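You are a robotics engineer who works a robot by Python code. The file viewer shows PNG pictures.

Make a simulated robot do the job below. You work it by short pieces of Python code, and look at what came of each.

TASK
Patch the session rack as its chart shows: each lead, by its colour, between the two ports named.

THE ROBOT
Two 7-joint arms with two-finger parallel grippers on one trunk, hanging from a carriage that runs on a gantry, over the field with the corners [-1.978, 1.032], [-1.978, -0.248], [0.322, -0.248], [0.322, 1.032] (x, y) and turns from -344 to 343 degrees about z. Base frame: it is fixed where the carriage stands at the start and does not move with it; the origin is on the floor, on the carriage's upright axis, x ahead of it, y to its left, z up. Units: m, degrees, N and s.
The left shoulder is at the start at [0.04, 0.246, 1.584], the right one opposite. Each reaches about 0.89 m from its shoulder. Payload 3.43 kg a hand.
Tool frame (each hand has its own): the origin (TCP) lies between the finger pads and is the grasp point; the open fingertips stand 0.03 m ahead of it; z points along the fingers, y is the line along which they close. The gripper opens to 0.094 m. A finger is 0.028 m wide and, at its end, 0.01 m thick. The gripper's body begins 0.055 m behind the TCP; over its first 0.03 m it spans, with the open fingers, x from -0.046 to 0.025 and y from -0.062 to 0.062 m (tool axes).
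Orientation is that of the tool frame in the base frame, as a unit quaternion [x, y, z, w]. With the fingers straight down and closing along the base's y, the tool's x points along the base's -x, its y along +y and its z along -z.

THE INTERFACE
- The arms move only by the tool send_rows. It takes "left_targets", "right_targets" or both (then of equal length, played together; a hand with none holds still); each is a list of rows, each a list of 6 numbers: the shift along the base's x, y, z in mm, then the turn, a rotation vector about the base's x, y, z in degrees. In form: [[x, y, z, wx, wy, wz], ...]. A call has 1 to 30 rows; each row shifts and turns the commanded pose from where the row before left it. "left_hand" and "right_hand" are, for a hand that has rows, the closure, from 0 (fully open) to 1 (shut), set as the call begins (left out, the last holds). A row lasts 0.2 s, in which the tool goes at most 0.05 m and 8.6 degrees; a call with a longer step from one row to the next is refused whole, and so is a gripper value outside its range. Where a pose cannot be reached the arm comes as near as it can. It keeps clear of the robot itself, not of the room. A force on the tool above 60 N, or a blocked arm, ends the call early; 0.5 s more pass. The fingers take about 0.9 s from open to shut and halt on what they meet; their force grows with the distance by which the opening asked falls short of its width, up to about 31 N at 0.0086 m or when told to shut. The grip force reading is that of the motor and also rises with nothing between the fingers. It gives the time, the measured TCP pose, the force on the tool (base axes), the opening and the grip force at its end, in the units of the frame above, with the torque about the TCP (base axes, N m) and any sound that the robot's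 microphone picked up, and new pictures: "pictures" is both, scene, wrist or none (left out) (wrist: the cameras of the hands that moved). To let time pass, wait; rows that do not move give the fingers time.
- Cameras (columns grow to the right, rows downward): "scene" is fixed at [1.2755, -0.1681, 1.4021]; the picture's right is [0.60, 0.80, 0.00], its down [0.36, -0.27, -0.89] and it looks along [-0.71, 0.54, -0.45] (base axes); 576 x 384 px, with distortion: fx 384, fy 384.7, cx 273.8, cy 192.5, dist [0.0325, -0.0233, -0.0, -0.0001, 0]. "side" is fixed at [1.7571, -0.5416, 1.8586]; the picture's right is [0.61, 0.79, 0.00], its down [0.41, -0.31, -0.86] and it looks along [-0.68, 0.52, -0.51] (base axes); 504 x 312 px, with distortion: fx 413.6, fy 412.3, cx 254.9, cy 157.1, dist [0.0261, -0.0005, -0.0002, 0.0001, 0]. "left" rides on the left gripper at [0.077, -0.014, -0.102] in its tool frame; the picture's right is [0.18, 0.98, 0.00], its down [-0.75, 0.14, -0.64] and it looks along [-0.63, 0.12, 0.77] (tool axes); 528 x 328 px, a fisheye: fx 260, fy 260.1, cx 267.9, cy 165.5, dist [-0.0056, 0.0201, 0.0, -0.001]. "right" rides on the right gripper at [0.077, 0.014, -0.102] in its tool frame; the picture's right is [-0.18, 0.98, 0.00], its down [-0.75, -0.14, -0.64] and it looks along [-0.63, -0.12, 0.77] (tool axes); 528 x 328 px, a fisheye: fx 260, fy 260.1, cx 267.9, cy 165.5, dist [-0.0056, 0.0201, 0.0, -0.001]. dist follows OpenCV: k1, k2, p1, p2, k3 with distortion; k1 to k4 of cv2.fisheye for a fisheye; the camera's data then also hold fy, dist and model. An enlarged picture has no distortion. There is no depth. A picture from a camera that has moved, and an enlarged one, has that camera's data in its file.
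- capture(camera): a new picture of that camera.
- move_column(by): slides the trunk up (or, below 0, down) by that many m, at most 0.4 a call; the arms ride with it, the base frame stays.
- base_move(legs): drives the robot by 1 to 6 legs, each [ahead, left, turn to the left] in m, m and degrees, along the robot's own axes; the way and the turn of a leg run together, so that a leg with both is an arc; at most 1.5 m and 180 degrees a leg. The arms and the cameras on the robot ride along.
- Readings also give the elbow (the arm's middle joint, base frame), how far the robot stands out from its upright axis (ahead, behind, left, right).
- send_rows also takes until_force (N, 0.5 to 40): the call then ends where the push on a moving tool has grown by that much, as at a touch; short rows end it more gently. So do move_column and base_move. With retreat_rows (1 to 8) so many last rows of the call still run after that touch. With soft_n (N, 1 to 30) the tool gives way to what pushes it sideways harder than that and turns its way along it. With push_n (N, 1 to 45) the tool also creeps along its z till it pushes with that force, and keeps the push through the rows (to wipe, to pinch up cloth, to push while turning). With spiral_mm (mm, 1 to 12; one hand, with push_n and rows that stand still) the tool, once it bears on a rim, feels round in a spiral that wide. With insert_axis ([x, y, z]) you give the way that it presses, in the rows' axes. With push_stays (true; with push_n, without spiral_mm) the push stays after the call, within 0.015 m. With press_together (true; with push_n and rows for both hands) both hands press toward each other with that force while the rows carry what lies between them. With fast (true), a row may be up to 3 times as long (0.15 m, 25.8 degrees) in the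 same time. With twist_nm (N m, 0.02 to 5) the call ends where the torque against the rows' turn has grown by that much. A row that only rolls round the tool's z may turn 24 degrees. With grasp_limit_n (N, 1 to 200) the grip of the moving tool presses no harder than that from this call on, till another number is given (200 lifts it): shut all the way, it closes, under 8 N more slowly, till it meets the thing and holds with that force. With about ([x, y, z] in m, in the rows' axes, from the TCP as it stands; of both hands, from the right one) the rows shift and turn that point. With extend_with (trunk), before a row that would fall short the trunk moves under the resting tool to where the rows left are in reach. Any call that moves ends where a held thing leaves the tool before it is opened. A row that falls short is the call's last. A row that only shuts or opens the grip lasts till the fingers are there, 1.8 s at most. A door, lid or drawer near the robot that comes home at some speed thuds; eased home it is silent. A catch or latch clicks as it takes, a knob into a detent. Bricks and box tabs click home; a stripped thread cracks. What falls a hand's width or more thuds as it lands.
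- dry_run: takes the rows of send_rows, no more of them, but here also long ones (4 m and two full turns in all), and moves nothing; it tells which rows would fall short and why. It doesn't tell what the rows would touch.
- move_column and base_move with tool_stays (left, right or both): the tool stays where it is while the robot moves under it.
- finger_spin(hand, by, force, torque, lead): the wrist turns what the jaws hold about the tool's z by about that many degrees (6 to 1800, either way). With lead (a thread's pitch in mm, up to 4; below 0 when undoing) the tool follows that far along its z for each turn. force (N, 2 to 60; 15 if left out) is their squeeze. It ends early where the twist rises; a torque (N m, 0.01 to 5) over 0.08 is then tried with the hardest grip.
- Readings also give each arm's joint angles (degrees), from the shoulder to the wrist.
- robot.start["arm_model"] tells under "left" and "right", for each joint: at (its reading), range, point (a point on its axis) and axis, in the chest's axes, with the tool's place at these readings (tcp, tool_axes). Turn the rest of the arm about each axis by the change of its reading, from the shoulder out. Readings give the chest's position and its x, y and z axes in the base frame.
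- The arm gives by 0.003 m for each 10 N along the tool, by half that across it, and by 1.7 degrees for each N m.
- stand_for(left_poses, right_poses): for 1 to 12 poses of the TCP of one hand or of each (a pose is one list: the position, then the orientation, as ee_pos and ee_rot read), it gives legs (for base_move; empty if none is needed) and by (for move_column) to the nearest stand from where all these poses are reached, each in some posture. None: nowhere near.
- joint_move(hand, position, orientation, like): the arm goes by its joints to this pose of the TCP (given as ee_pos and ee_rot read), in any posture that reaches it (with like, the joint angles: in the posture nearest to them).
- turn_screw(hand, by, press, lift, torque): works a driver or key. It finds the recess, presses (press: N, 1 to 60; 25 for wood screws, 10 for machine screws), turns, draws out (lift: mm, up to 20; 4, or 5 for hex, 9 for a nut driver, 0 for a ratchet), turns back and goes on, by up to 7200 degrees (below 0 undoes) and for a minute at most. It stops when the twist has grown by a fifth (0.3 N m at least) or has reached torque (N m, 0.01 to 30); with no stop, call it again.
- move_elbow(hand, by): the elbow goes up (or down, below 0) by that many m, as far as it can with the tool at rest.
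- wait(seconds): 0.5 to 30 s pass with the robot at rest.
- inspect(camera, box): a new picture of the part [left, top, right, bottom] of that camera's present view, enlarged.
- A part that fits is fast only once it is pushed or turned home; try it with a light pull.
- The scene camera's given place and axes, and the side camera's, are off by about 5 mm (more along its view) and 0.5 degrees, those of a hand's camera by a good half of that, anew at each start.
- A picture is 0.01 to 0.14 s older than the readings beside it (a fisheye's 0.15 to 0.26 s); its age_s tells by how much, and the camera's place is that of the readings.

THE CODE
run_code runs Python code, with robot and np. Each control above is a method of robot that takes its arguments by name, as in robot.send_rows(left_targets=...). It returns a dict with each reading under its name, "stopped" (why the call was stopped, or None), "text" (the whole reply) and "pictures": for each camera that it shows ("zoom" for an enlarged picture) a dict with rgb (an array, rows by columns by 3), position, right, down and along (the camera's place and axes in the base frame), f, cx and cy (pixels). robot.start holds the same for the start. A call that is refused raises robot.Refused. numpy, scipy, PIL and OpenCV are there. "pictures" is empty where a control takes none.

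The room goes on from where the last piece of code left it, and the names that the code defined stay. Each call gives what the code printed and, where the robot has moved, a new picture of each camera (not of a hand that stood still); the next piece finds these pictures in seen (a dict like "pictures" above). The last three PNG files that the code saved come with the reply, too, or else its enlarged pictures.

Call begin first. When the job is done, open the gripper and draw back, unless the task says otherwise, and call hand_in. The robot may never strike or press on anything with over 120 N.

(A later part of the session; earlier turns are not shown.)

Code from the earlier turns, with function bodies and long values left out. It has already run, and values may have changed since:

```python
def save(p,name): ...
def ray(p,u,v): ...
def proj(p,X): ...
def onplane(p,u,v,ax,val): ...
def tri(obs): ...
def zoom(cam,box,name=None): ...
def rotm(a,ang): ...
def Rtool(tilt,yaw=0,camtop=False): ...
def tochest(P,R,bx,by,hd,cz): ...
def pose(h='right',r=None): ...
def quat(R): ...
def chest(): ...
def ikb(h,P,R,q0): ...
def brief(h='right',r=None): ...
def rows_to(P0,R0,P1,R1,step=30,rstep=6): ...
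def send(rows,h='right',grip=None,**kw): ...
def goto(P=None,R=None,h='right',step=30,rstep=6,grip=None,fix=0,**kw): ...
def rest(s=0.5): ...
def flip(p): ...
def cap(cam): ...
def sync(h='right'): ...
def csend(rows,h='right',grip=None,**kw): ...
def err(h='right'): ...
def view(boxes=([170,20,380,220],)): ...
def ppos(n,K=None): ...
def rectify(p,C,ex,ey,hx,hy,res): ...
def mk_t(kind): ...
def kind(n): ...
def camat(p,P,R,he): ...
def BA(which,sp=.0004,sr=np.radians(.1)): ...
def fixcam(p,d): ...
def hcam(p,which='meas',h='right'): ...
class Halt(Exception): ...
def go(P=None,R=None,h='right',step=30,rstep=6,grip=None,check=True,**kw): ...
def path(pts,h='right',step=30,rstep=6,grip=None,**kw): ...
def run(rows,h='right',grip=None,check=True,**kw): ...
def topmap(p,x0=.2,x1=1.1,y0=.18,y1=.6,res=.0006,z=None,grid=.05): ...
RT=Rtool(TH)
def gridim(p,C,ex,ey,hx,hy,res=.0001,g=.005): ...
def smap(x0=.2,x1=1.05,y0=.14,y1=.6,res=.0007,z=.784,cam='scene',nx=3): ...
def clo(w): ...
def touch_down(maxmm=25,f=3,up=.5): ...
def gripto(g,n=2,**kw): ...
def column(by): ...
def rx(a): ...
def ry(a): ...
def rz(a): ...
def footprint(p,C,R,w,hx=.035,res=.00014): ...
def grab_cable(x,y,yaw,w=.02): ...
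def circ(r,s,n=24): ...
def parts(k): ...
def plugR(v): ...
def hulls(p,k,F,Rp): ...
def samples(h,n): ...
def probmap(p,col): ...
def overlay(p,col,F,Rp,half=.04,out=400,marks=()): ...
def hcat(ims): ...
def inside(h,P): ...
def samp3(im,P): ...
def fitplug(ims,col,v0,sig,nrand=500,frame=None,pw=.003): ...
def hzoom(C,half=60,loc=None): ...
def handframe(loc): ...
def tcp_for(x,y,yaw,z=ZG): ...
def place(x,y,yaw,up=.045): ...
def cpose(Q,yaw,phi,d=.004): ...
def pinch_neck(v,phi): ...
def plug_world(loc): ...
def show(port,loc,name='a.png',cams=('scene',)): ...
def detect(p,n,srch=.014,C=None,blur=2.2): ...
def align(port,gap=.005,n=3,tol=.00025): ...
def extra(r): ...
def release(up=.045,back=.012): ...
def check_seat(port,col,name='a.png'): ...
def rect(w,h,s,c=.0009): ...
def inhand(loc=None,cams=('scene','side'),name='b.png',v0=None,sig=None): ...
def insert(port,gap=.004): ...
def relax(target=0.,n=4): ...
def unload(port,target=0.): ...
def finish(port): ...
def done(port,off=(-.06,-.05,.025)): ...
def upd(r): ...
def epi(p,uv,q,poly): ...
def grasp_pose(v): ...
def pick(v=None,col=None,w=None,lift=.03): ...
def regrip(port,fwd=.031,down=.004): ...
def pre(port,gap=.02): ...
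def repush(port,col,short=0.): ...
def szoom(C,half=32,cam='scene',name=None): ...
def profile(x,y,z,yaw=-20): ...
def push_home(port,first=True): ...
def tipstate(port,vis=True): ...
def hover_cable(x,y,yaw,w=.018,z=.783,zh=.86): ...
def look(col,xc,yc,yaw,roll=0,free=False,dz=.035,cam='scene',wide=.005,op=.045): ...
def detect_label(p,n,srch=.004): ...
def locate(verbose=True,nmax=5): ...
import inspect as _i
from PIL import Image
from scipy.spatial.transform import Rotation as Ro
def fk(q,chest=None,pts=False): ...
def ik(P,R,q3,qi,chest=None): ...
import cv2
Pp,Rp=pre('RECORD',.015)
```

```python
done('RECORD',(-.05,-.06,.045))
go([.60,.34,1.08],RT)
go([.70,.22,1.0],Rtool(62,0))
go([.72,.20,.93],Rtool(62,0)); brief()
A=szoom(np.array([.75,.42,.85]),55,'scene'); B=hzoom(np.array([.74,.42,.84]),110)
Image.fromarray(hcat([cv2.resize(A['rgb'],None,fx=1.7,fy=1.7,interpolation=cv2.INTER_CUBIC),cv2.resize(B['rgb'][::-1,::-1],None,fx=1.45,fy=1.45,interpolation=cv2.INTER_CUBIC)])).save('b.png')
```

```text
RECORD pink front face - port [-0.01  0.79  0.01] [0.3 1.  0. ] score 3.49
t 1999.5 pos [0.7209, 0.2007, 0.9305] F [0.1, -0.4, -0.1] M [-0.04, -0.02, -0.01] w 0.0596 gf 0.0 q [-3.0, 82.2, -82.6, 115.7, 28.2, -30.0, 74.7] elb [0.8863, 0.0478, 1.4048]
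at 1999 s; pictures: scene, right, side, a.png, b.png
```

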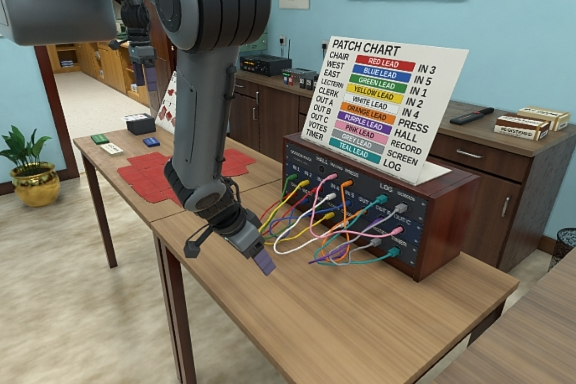

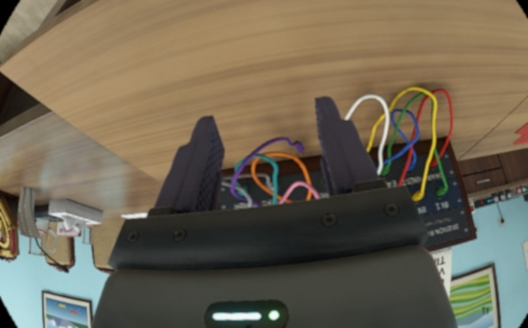

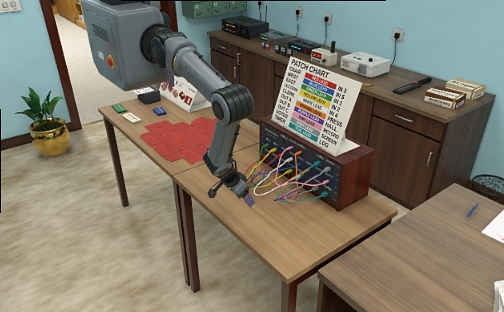

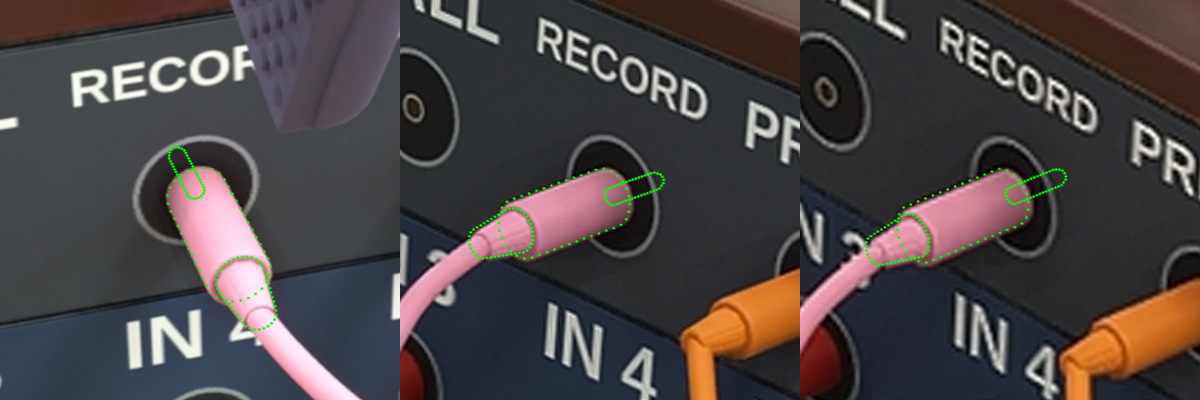

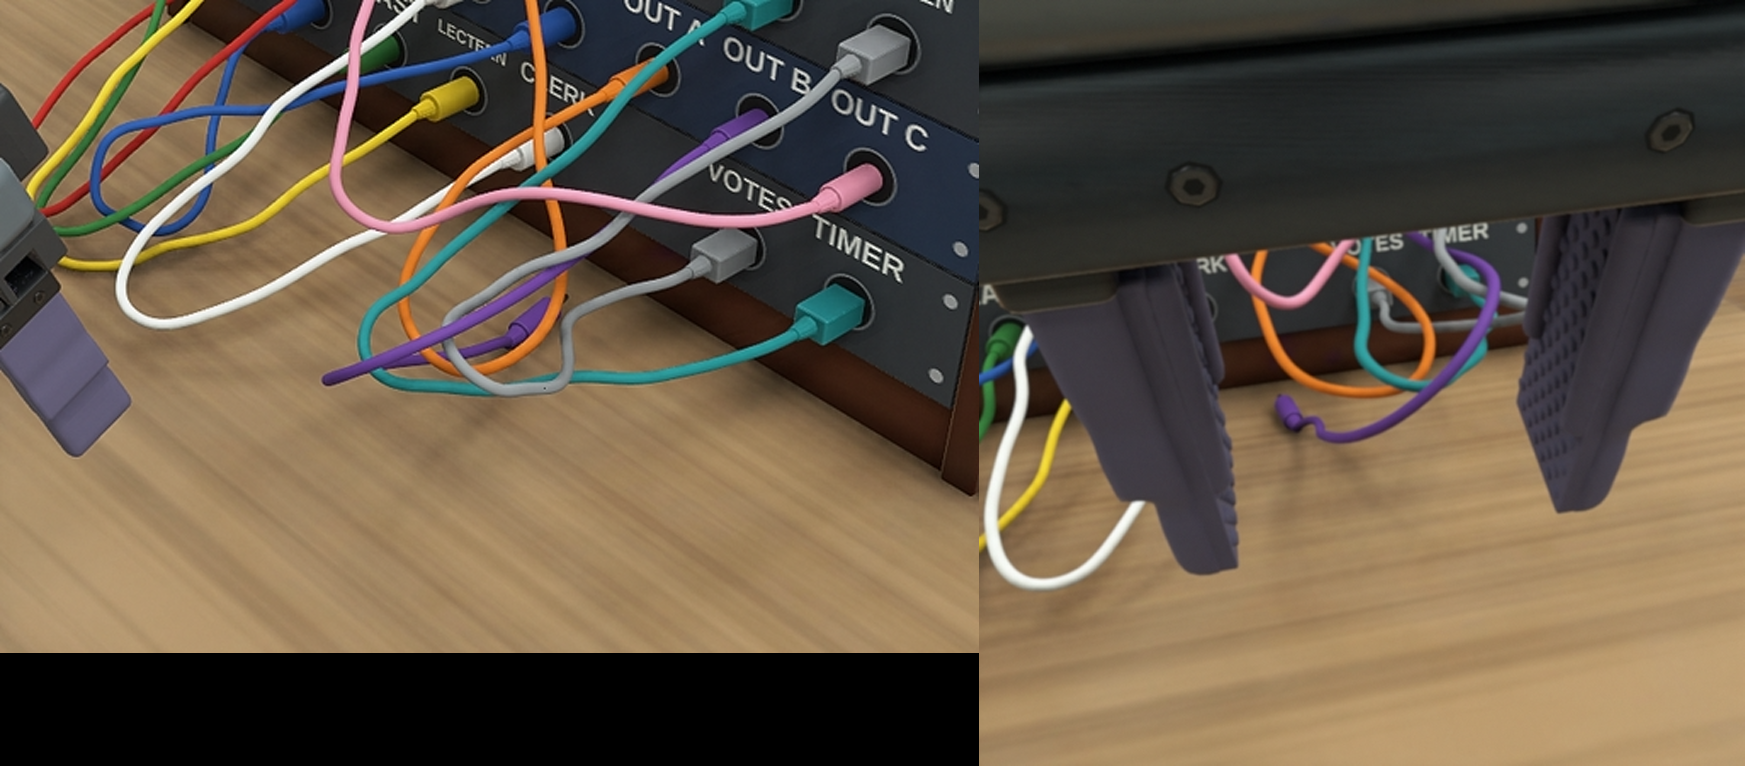

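```python
VW=[]
def grabview():
    rest(); VW.append(hzoom(np.array([.74,.42,.85]),120))
go([.72,.24,1.03],Rtool(62,0),grip=0.0); grabview()
go([.70,.26,.93],Rtool(35,-5)); grabview(); brief()
go([.62,.27,.98],Rtool(45,-30)); grabview()
go([.72,.22,1.0],Rtool(45,0))
go([.83,.27,.98],Rtool(45,25)); grabview(); brief()
go([.80,.18,1.05],Rtool(62,10))
VW.append(szoom(np.array([.75,.42,.86]),70,'scene')); VW.append(szoom(np.array([.75,.42,.86]),52,'side'))
Image.fromarray(hcat([v['rgb'][::-1,::-1] for v in VW[:4]])).save('b.png')
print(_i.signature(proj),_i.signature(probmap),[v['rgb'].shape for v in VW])
```

```text
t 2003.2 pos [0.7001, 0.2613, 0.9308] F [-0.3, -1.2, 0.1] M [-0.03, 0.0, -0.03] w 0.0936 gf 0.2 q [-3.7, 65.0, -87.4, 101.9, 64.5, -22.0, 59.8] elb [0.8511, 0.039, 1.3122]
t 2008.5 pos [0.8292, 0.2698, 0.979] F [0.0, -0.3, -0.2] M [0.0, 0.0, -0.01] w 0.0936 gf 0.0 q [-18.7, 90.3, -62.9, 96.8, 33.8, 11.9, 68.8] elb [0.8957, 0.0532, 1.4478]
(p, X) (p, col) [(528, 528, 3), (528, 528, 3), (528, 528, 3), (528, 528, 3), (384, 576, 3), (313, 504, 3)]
at 2010 s; pictures: scene, right, side
```

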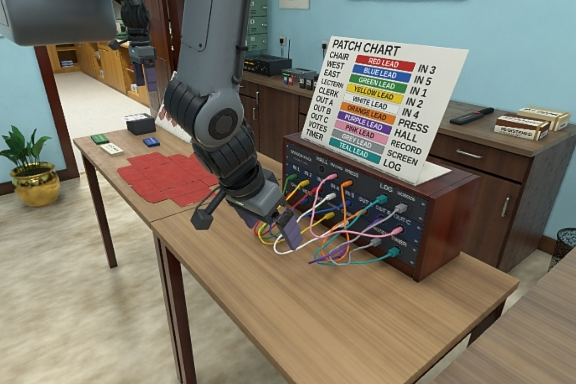

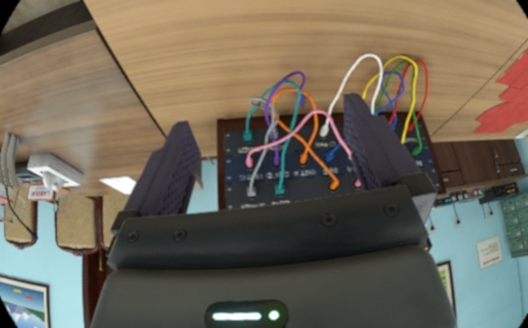

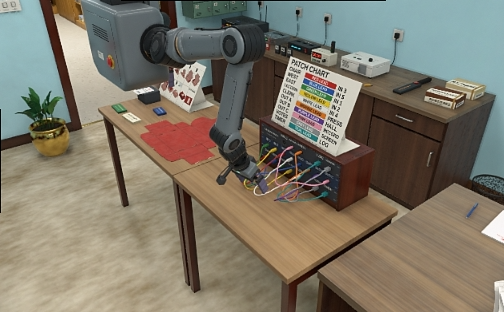

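```python
Image.fromarray(np.ascontiguousarray(np.hstack([v['rgb'][::-1,::-1] for v in VW[:2]]))).save('a.png')
Image.fromarray(np.ascontiguousarray(np.hstack([v['rgb'][::-1,::-1] for v in VW[2:4]]))).save('c.png')
```

```text
at 2010 s; pictures: a.png, c.png
```

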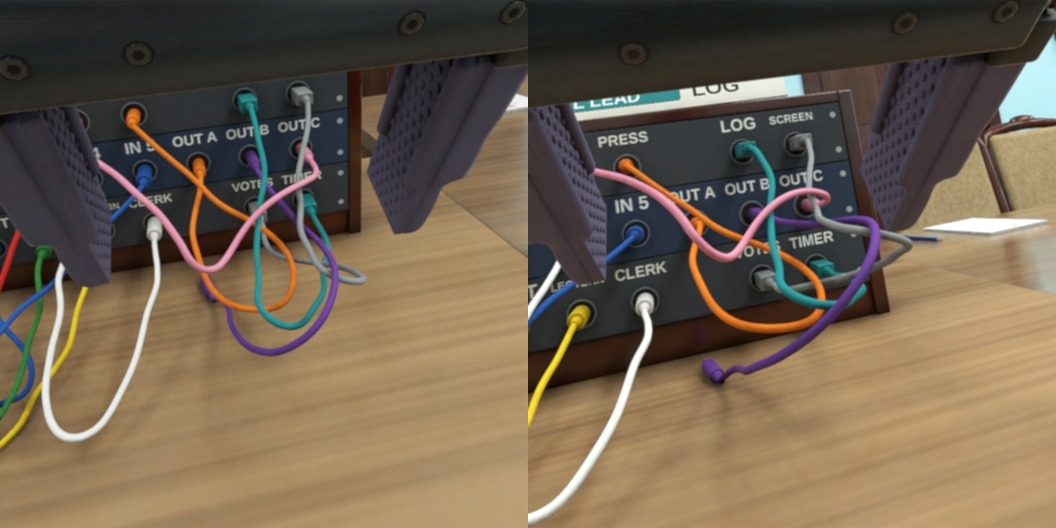

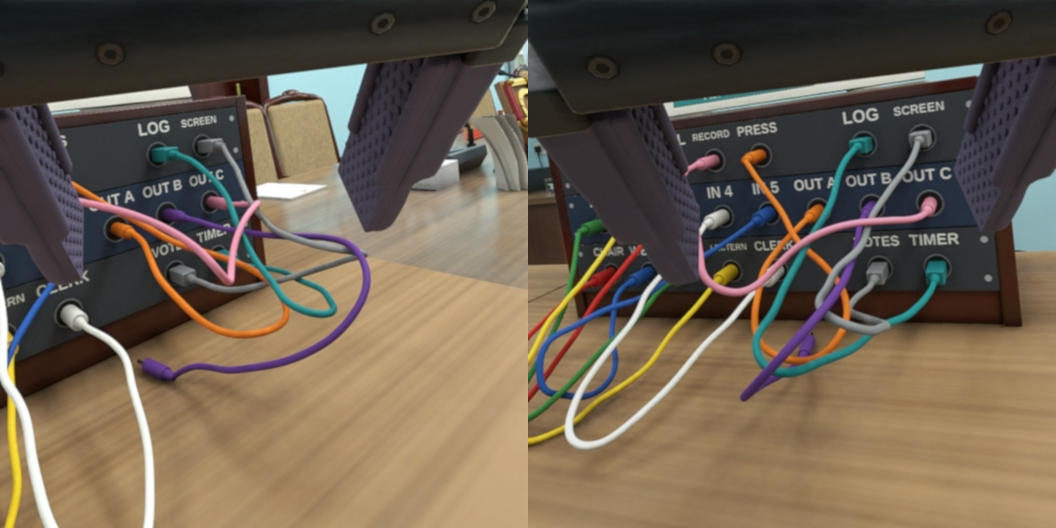

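```python
xs=np.arange(.56,.90,.002); ys=np.arange(.28,.565,.002); zs=np.arange(.782,.98,.002)
G=np.stack(np.meshgrid(xs,ys,zs,indexing='ij'),-1).reshape(-1,3)
def cmask(im,col):
    h=cv2.cvtColor(np.ascontiguousarray(im),cv2.COLOR_RGB2HSV).astype(int); H,S,V=h[...,0],h[...,1],h[...,2]
    m={'purple':(H>128)&(H<146)&(S>110)&(V>50),'teal':(H>80)&(H<97)&(S>110)&(V>60),'orange':(H>8)&(H<18)&(S>175)&(V>140),
       'pink':(H>160)&(H<177)&(S>50)&(S<140)&(V>150),'white':(S<30)&(V>200),'grey':(S<28)&(V>100)&(V<190)}[col]
    return cv2.dilate(m.astype(np.uint8),np.ones((3,3),np.uint8))
UV=[]
for v in VW:
    uv=proj(v,G); uv=np.asarray(uv[0] if isinstance(uv,tuple) else uv)[:,:2]
    UV.append(np.round(uv).astype(int))
PTS={}
for col in ('purple','teal','orange','pink','grey','white'):
    c=np.zeros(len(G),int)
    for v,uv in zip(VW,UV):
        m=cmask(v['rgb'],col); ok=(uv[:,0]>=0)&(uv[:,0]<m.shape[1])&(uv[:,1]>=0)&(uv[:,1]<m.shape[0])
        c[ok]+=m[uv[ok,1],uv[ok,0]]
    PTS[col]=G[c>=(5 if col in('grey','white') else 4)]; print(col,len(PTS[col]))
CC={'purple':(130,50,200),'teal':(0,170,170),'orange':(255,130,0),'pink':(255,150,190),'grey':(140,140,140),'white':(255,255,255)}
def plot(i,j,r0,r1,sc=2200):
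    im=np.full((int((r1[1]-r1[0])*sc),int((r0[1]-r0[0])*sc),3),30,np.uint8)
    f=lambda a,b:(int((a-r0[0])*sc),int((r1[1]-b)*sc))
    for a in np.arange(np.ceil(r0[0]/.04)*.04,r0[1],.04): cv2.line(im,f(a,r1[0]),f(a,r1[1]),(70,70,70)); cv2.putText(im,'%.2f'%a,(f(a,0)[0]+2,12),0,.4,(255,255,0))
    for b in np.arange(np.ceil(r1[0]/.04)*.04,r1[1],.04): cv2.line(im,f(r0[0],b),f(r0[1],b),(70,70,70)); cv2.putText(im,'%.2f'%b,(2,f(0,b)[1]-2),0,.4,(255,255,0))
    for col in list(PTS)[::-1]:
        for p in PTS[col]: cv2.circle(im,f(p[i],p[j]),2,CC[col],-1)
    return im
Image.fromarray(hcat([plot(0,1,(.56,.90),(.28,.57)),plot(1,2,(.28,.57),(.77,.99))])).save('a.png')
```

```text
purple 4150
teal 8228
orange 5436
pink 5334
grey 6249
white 1457
at 2010 s; pictures: a.png
```

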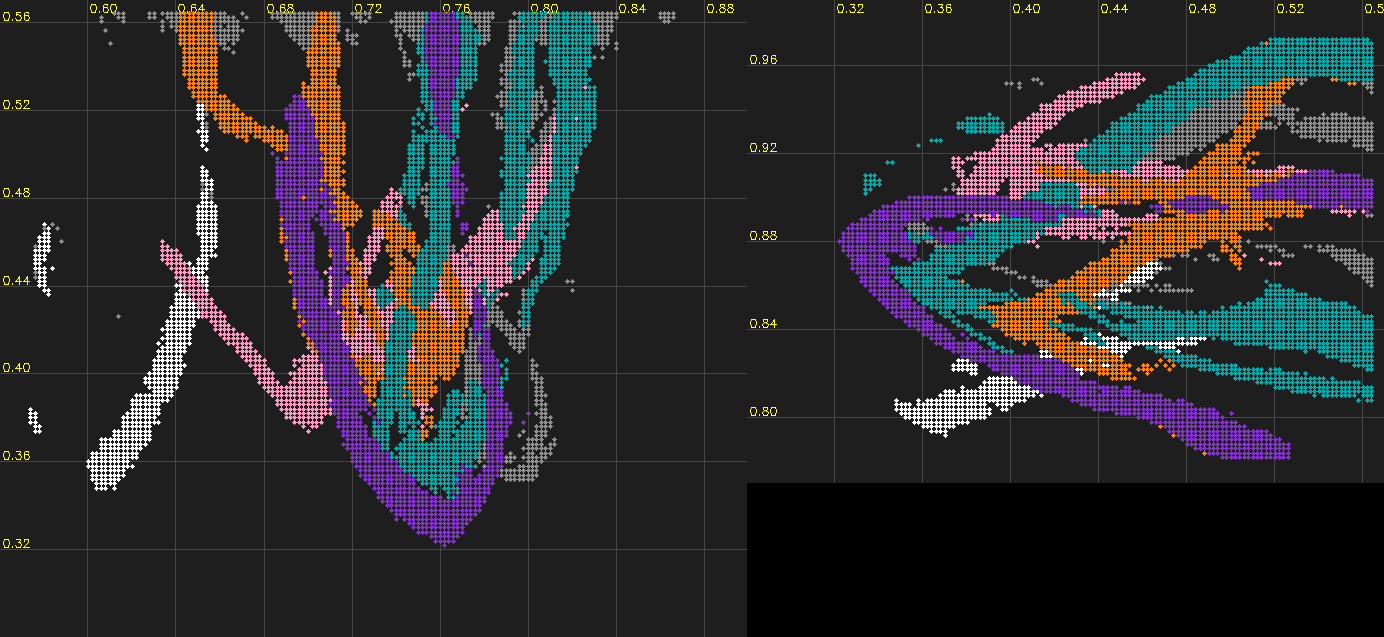

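```python
Q=PTS['purple']; Q=Q[Q[:,1]<.385]
c=Q.mean(0); u,sv,vt=np.linalg.svd(Q-c,full_matrices=False); n=vt[2]*np.sign(vt[2][0]); print(c,n,sv)
ap=Q[Q[:,1]<Q[:,1].min()+.014].mean(0); print('apex',ap)
T_=PTS['teal']; T_=T_[(T_[:,2]<.89)]; print('teal apex',T_[T_[:,1]<T_[:,1].min()+.014].mean(0))
yy=np.array([0,1.,0]); yy-=n*(yy@n); yy/=np.linalg.norm(yy); t=np.cross(n,yy); t*=-np.sign(t[2]); print(yy,t)
a=np.radians(32); zt=np.cos(a)*yy+np.sin(a)*t; yt=-n; xt=np.cross(yt,zt)
RA=np.c_[xt,yt,zt]; PA=ap-.021*zt; print(RA,PA)
go(PA-.09*zt+np.array([0,0,.03]),RA,grip=clo(.022))
go(PA-.035*zt,RA,step=10); brief()
A=szoom(ap,35,'scene'); B=hzoom(ap,70)
def mark(p,Xs):
    im=np.ascontiguousarray(p['rgb']).copy()
    for X in Xs:
        uv=np.asarray(proj(p,np.array([X]))).reshape(-1)[:2]; cv2.drawMarker(im,(int(uv[0]),int(uv[1])),(255,255,0),0,12)
    return im
Image.fromarray(hcat([mark(A,[ap]),mark(B,[ap])[::-1,::-1]])).save('a.png')
```

```text
[0.7584 0.3521 0.8707] [ 0.6771 -0.0795 -0.7315] [1.1281 0.5661 0.1062]
apex [0.7601 0.3311 0.8759]
teal apex [0.7563 0.3514 0.8655]
[ 0.054   0.9968 -0.0584] [-0.7339 -0.     -0.6793]
[[-0.651  -0.6771 -0.3431]
 [-0.5282  0.0795  0.8454]
 [-0.5451  0.7315 -0.4095]] [0.7673 0.3133 0.8845]
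t 2014.4 pos [0.7796, 0.2845, 0.8986] F [-0.5, -0.2, 0.3] M [0.03, 0.01, -0.02] w 0.0214 gf 0.1 q [-12.5, 61.6, -68.0, 70.5, 52.8, 23.5, 122.0] elb [0.8424, 0.0179, 1.291]
at 2014 s; pictures: scene, right, side, a.png
```

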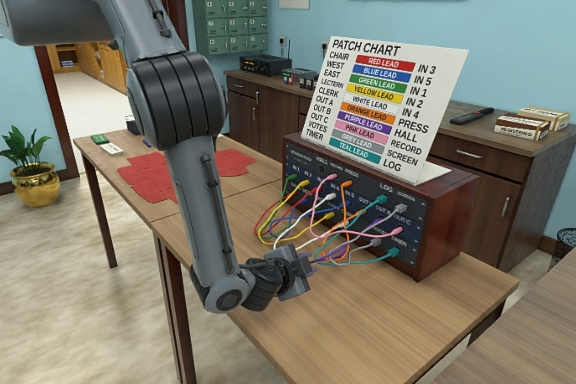

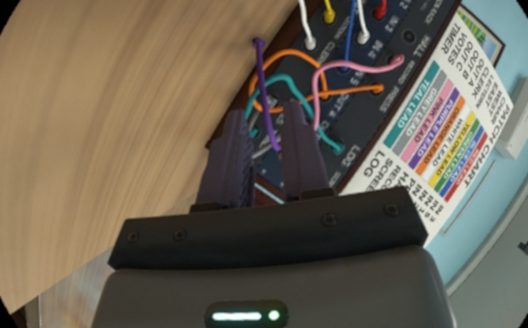

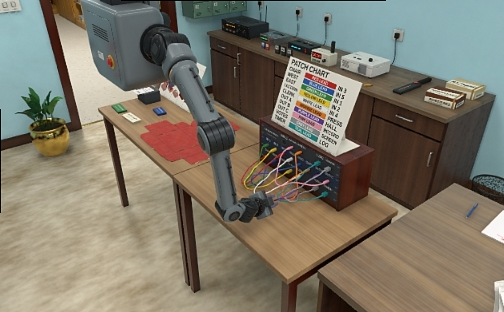

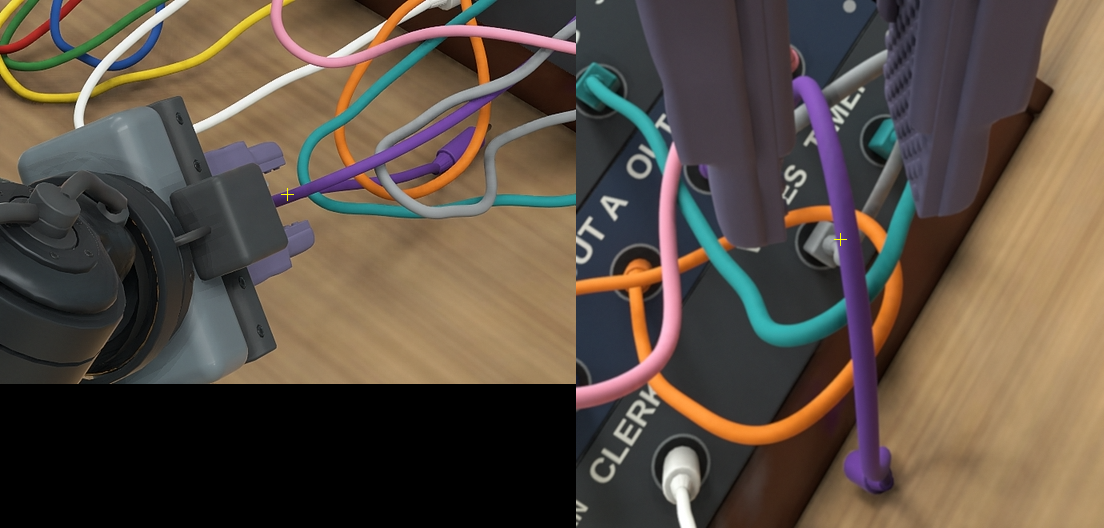

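```python
go(PA-.001*zt,RA,step=6,until_force=3)
gripto(1.0,5); brief()
A=szoom(ap,35,'scene'); B=hzoom(ap,70)
Image.fromarray(hcat([mark(A,[ap]),mark(B,[ap])[::-1,::-1]])).save('a.png')
```

```text
t 2018.0 pos [0.767, 0.3133, 0.8853] F [-0.3, 0.7, 0.9] M [0.01, -0.02, -0.01] w 0.0038 gf 31.5 q [-8.7, 58.6, -67.5, 68.0, 48.4, 23.4, 120.7] elb [0.8303, 0.0304, 1.2777]
at 2018 s; pictures: scene, right, side, a.png
```

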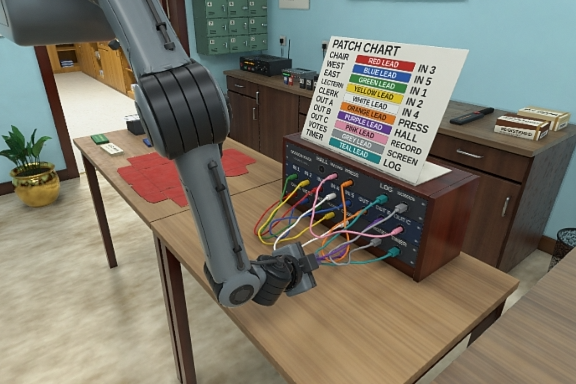

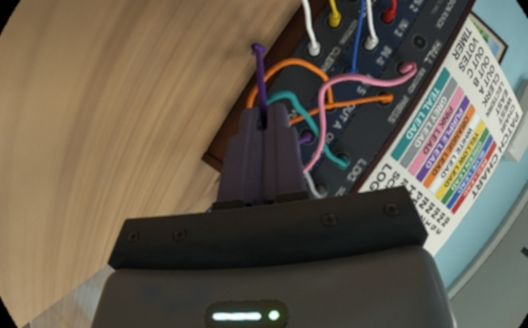

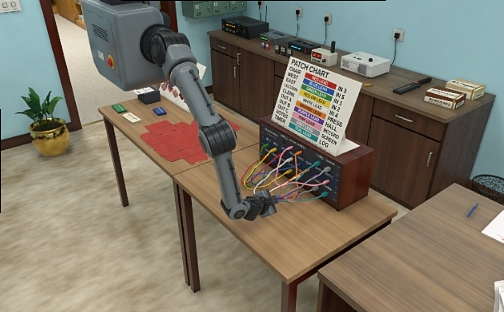

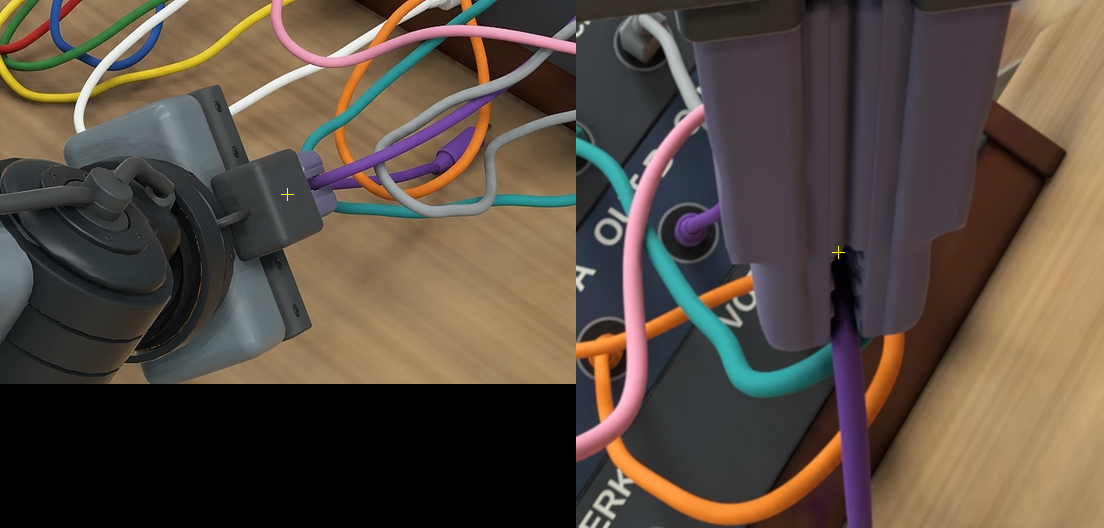

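```python
def apose(apx,th,yaw=0):
    R=Ro.from_euler('z',yaw,degrees=True).as_matrix()@Ro.from_euler('y',th,degrees=True).as_matrix()@RA
    return np.array(apx)-.022*R[:,2],R
path([apose([.783,.333,.884],-25),apose([.808,.339,.886],-50)],step=6,rstep=5); brief()
def view2(C=(.80,.42,.85),n='a.png'):
    A=szoom(np.array(C),70,'scene'); B=szoom(np.array(C),52,'side')
    Image.fromarray(hcat([cv2.resize(A['rgb'],None,fx=1.4,fy=1.4,interpolation=cv2.INTER_CUBIC),cv2.resize(B['rgb'],None,fx=1.4,fy=1.4,interpolation=cv2.INTER_CUBIC)])).save(n)
view2()
```

```text
t 2020.8 pos [0.8052, 0.3199, 0.8983] F [-0.5, -0.1, 1.1] M [-0.01, 0.0, 0.01] w 0.0038 gf 30.5 q [-5.9, 64.1, -73.4, 82.4, 51.4, -11.4, 72.4] elb [0.8456, 0.038, 1.3094]
at 2021 s; pictures: scene, right, side, a.png
```

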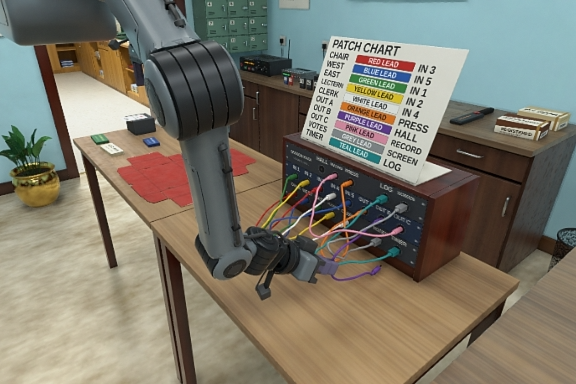

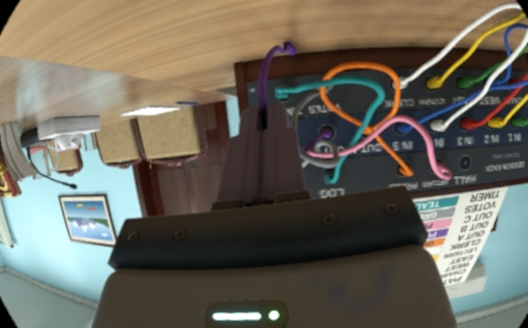

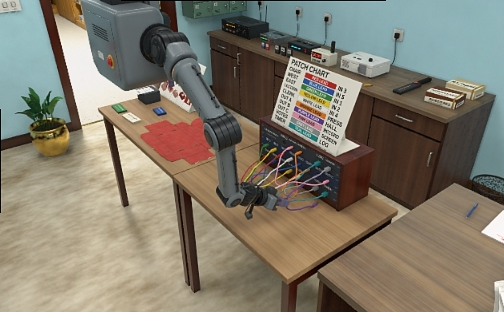

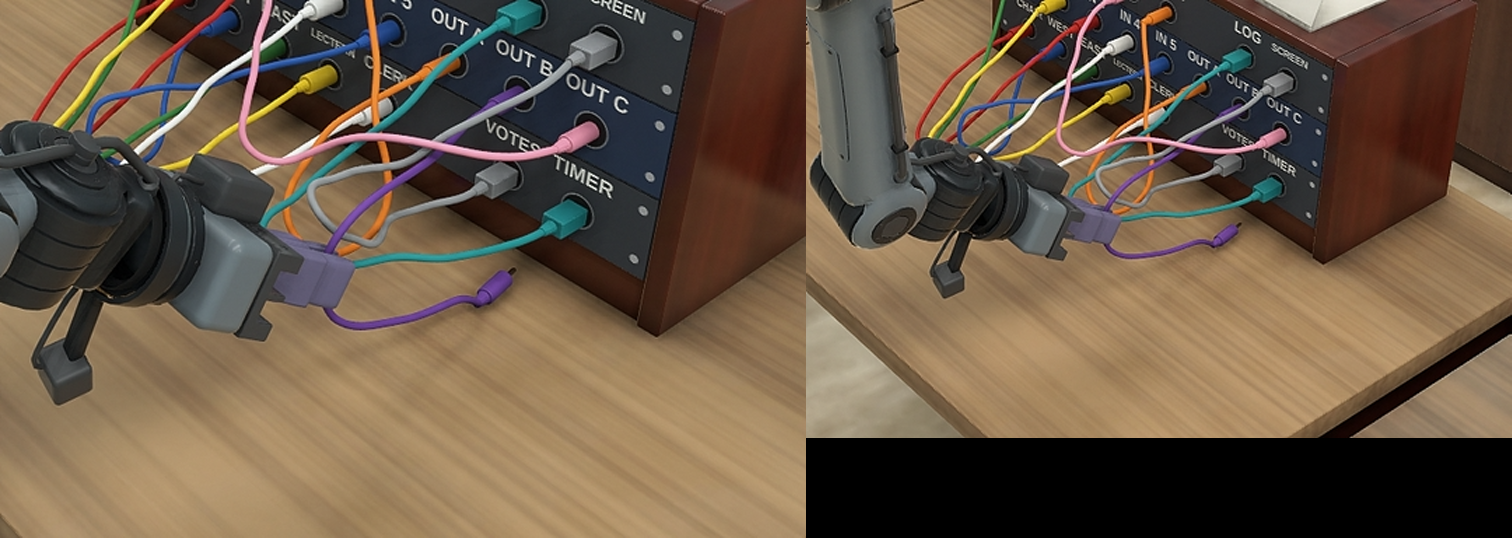

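```python
path([apose([.838,.350,.878],-75,-5),apose([.865,.370,.855],-98,-10)],step=6,rstep=5); brief()
view2((.85,.42,.84))
```

```text
t 2024.5 pos [0.8515, 0.3537, 0.8615] F [-0.1, -0.5, 0.8] M [-0.02, 0.02, 0.02] w 0.0038 gf 30.6 q [2.1, 40.5, -74.0, 52.5, 66.5, -31.0, 30.8] elb [0.755, 0.0664, 1.2023]
at 2025 s; pictures: scene, right, side, a.png
```

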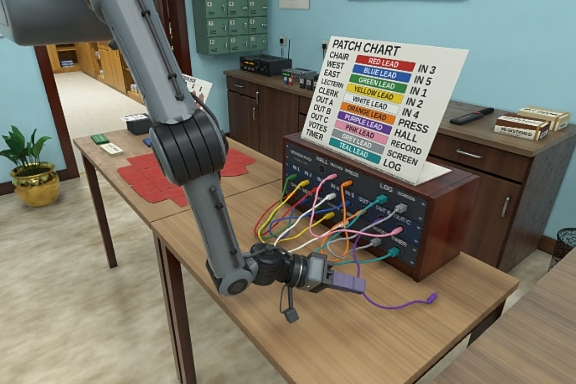

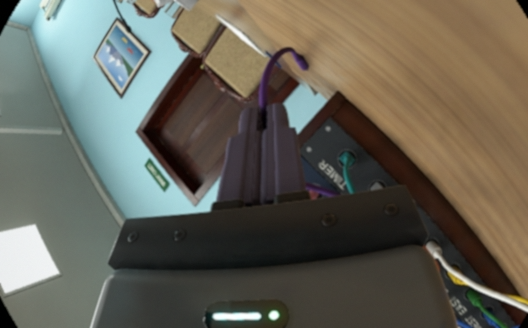

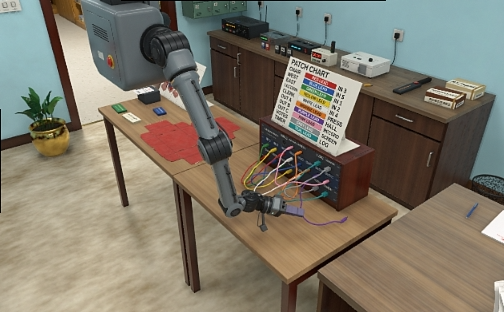

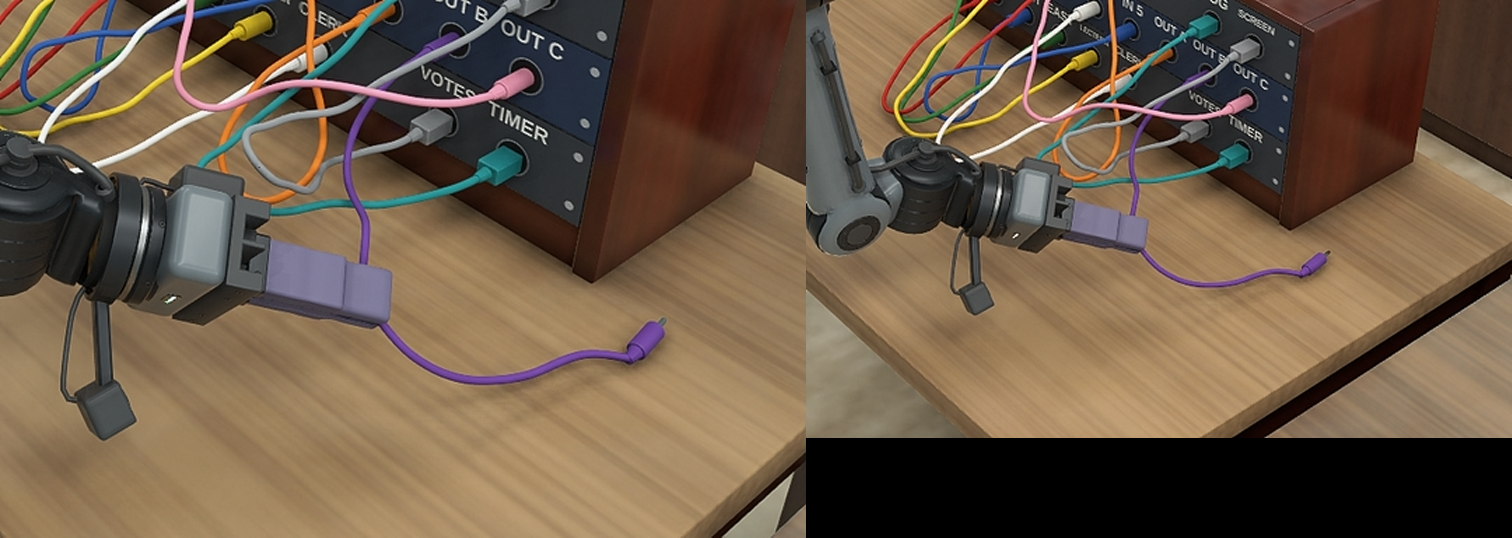

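```python
P1,R1=apose([.845,.354,.84],-98,-18)
Rx_=Ro.from_rotvec(np.radians(-10)*np.array([np.cos(np.radians(-35)),np.sin(np.radians(-35)),0])).as_matrix()
R1=Rx_@R1; P1=np.array([.845,.354,.84])-.022*R1[:,2]
print('cam z',(P1+R1@np.array([.077,.014,-.102]))[2],R1[:,2])
go(P1,R1,step=5,rstep=4,until_force=4); brief()
robot.wait(seconds=1.5)
gripto(clo(.012),3); gripto(clo(.03),3)
go(P1-.045*R1[:,2],R1,step=6)
go(P1-.07*R1[:,2]+np.array([0,0,.06]),R1,step=12)
view2((.85,.42,.84))
```

```text
cam z 0.8455639806850502 [ 0.6559  0.612  -0.4419]
t 2026.3 pos [0.8312, 0.3393, 0.8491] F [-0.8, 0.3, -0.2] M [-0.03, -0.01, 0.02] w 0.0038 gf 30.9 q [0.7, 43.4, -70.1, 64.9, 59.9, -42.7, 26.6] elb [0.7695, 0.0594, 1.2146]
at 2034 s; pictures: scene, right, side, a.png
```

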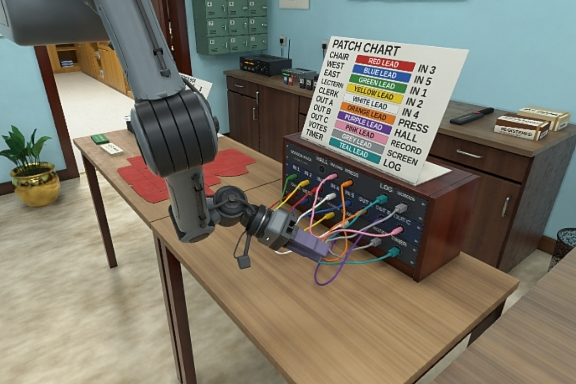

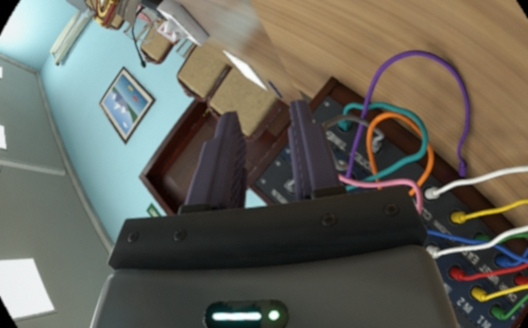

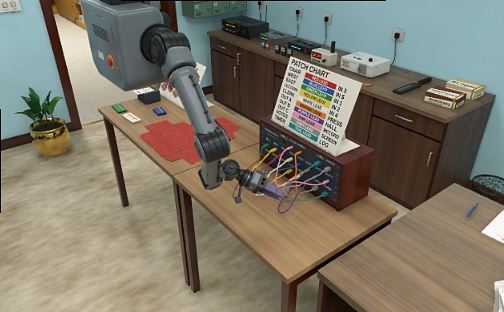

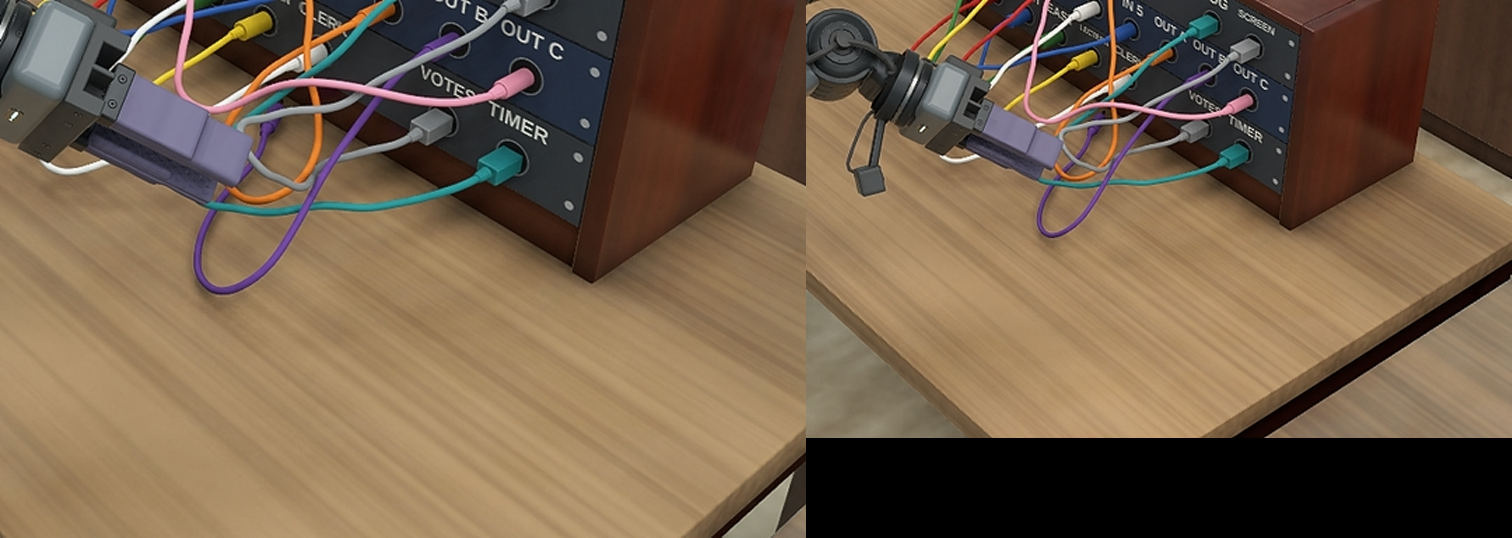

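```python
def carve(cols=('purple','teal','orange','pink','white'),need=4):
    UV=[]
    for v in VW:
        uv=proj(v,G); uv=np.asarray(uv[0] if isinstance(uv,tuple) else uv)[:,:2]
        UV.append(np.round(uv).astype(int))
    PTS.clear()
    for col in cols:
        c=np.zeros(len(G),int)
        for v,uv in zip(VW,UV):
            m=cmask(v['rgb'],col); ok=(uv[:,0]>=0)&(uv[:,0]<m.shape[1])&(uv[:,1]>=0)&(uv[:,1]<m.shape[0])
            c[ok]+=m[uv[ok,1],uv[ok,0]]
        PTS[col]=G[c>=need+(col in('grey','white'))]
    Image.fromarray(hcat([plot(0,1,(.56,.90),(.28,.57)),plot(1,2,(.28,.57),(.77,.99))])).save('a.png')
VW=[]
def grabview(C=(.72,.41,.83)):
    rest(); VW.append(hzoom(np.array(C),120))
go([.80,.25,.97],Rtool(45,10),grip=0.0)
go([.83,.27,.98],Rtool(45,25)); grabview()
go([.72,.26,.93],Rtool(35,-5)); grabview()
go([.62,.27,.97],Rtool(45,-30)); grabview()
go([.70,.27,1.02],Rtool(68,0)); grabview()
go([.62,.18,1.05],Rtool(62,0))
VW.append(szoom(np.array([.73,.42,.84]),70,'scene')); VW.append(szoom(np.array([.73,.42,.84]),52,'side'))
carve()
Image.fromarray(np.ascontiguousarray(np.hstack([v['rgb'][::-1,::-1] for v in VW[2:4]]))).save('c.png')
```

```text
at 2046 s; pictures: scene, right, side, a.png, c.png
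```

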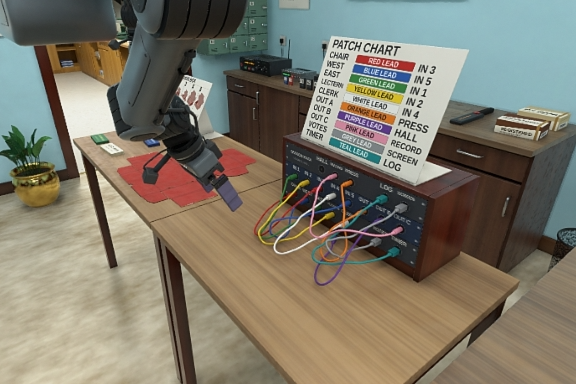

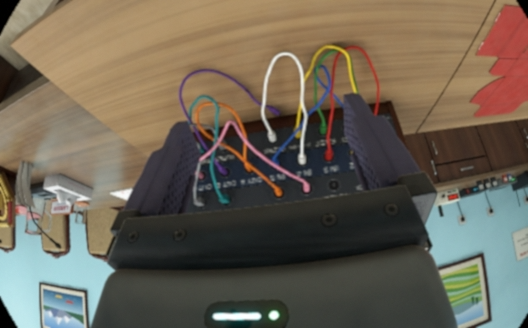

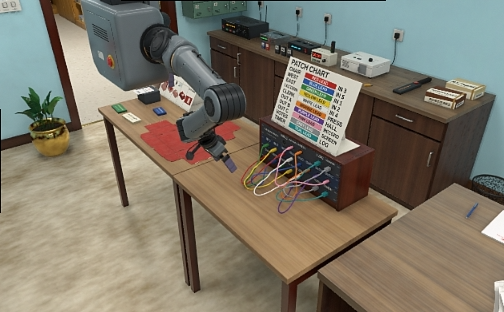

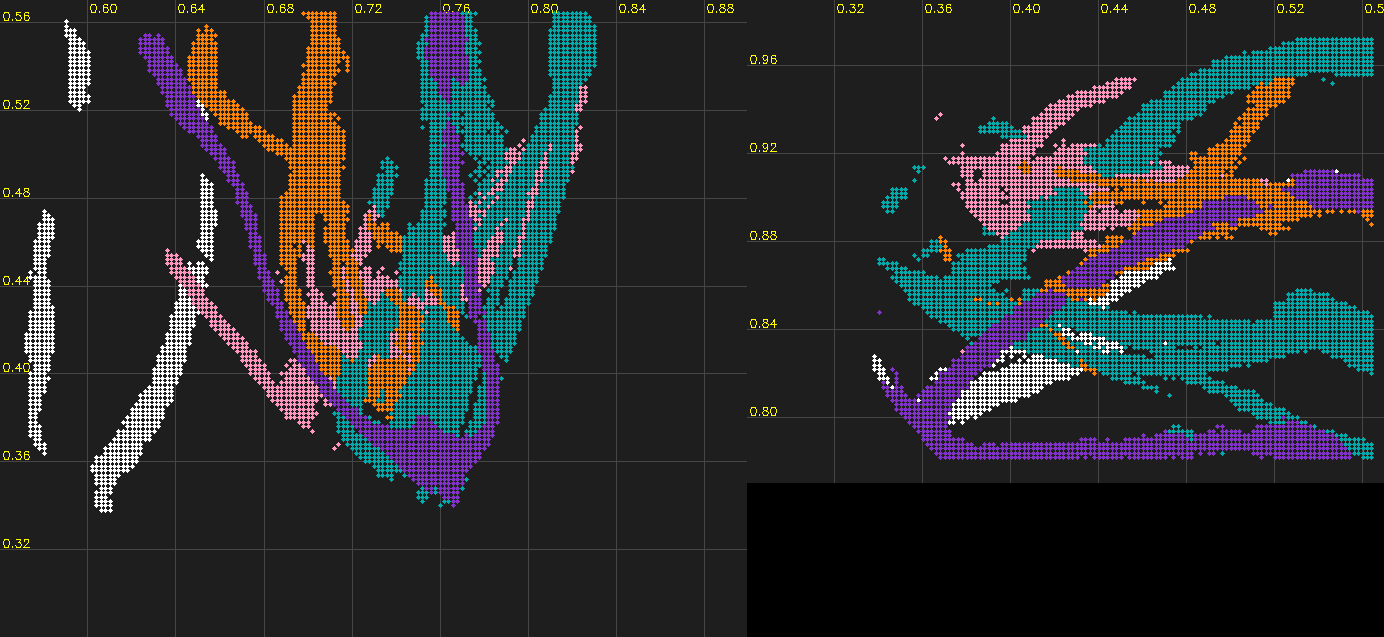

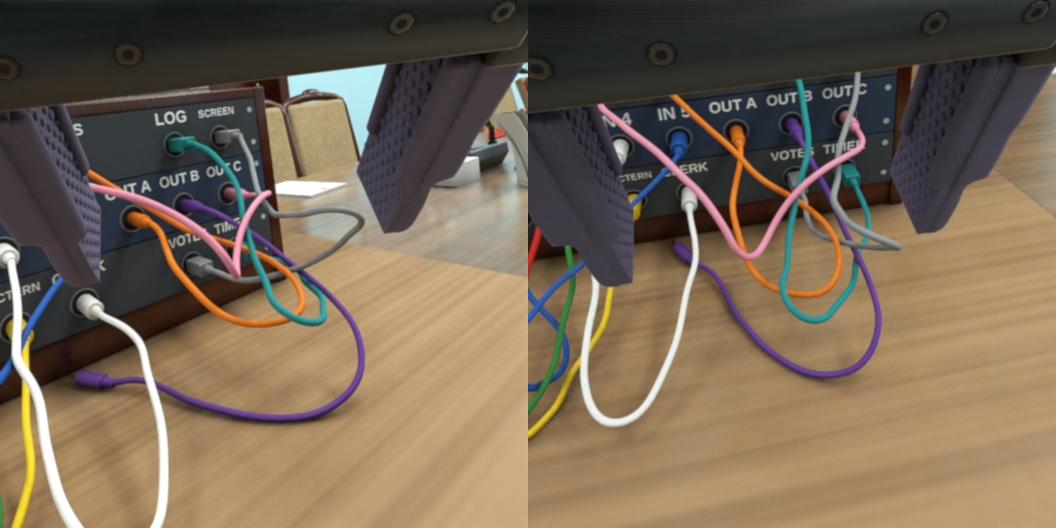

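```python
def cornerpose(x,y,yaw,tilt,up=0.0):
    R=Rtool(tilt,yaw); return np.array([x,y,.780+up])-.03*R[:,2]-.014*R[:,0],R
Pc,Rc=cornerpose(.720,.384,35,40,.012); print(Pc,Rc[:,0],(Pc+Rc@np.array([.077,.014,-.102])))
go(Pc-.10*Rc[:,2]+np.array([0,0,.03]),Rc,grip=clo(.024))
go(Pc-.04*Rc[:,2],Rc,step=10)
go(Pc,Rc,step=6,until_force=3); brief()
def view3(C,n='a.png',hh=130,sh=45):
    A=szoom(np.array(C),sh,'scene'); B=hzoom(np.array(C),hh)
    Image.fromarray(hcat([cv2.resize(A['rgb'],None,fx=1.375,fy=1.375,interpolation=cv2.INTER_CUBIC),np.ascontiguousarray(B['rgb'][::-1,::-1])])).save(n)
view3((.72,.384,.79))
```

```text
[0.728  0.3725 0.822 ] [ 0.3687 -0.5265 -0.766 ] [0.7898 0.26   0.8286]
t 2052.1 pos [0.7276, 0.3723, 0.8207] F [0.6, 0.9, -0.1] M [0.01, 0.0, -0.01] w 0.0235 gf 0.1 q [0.0, 52.1, -53.2, 62.4, 3.2, 25.0, 42.6] elb [0.8069, 0.0646, 1.2514]
at 2052 s; pictures: scene, right, side, a.png
```

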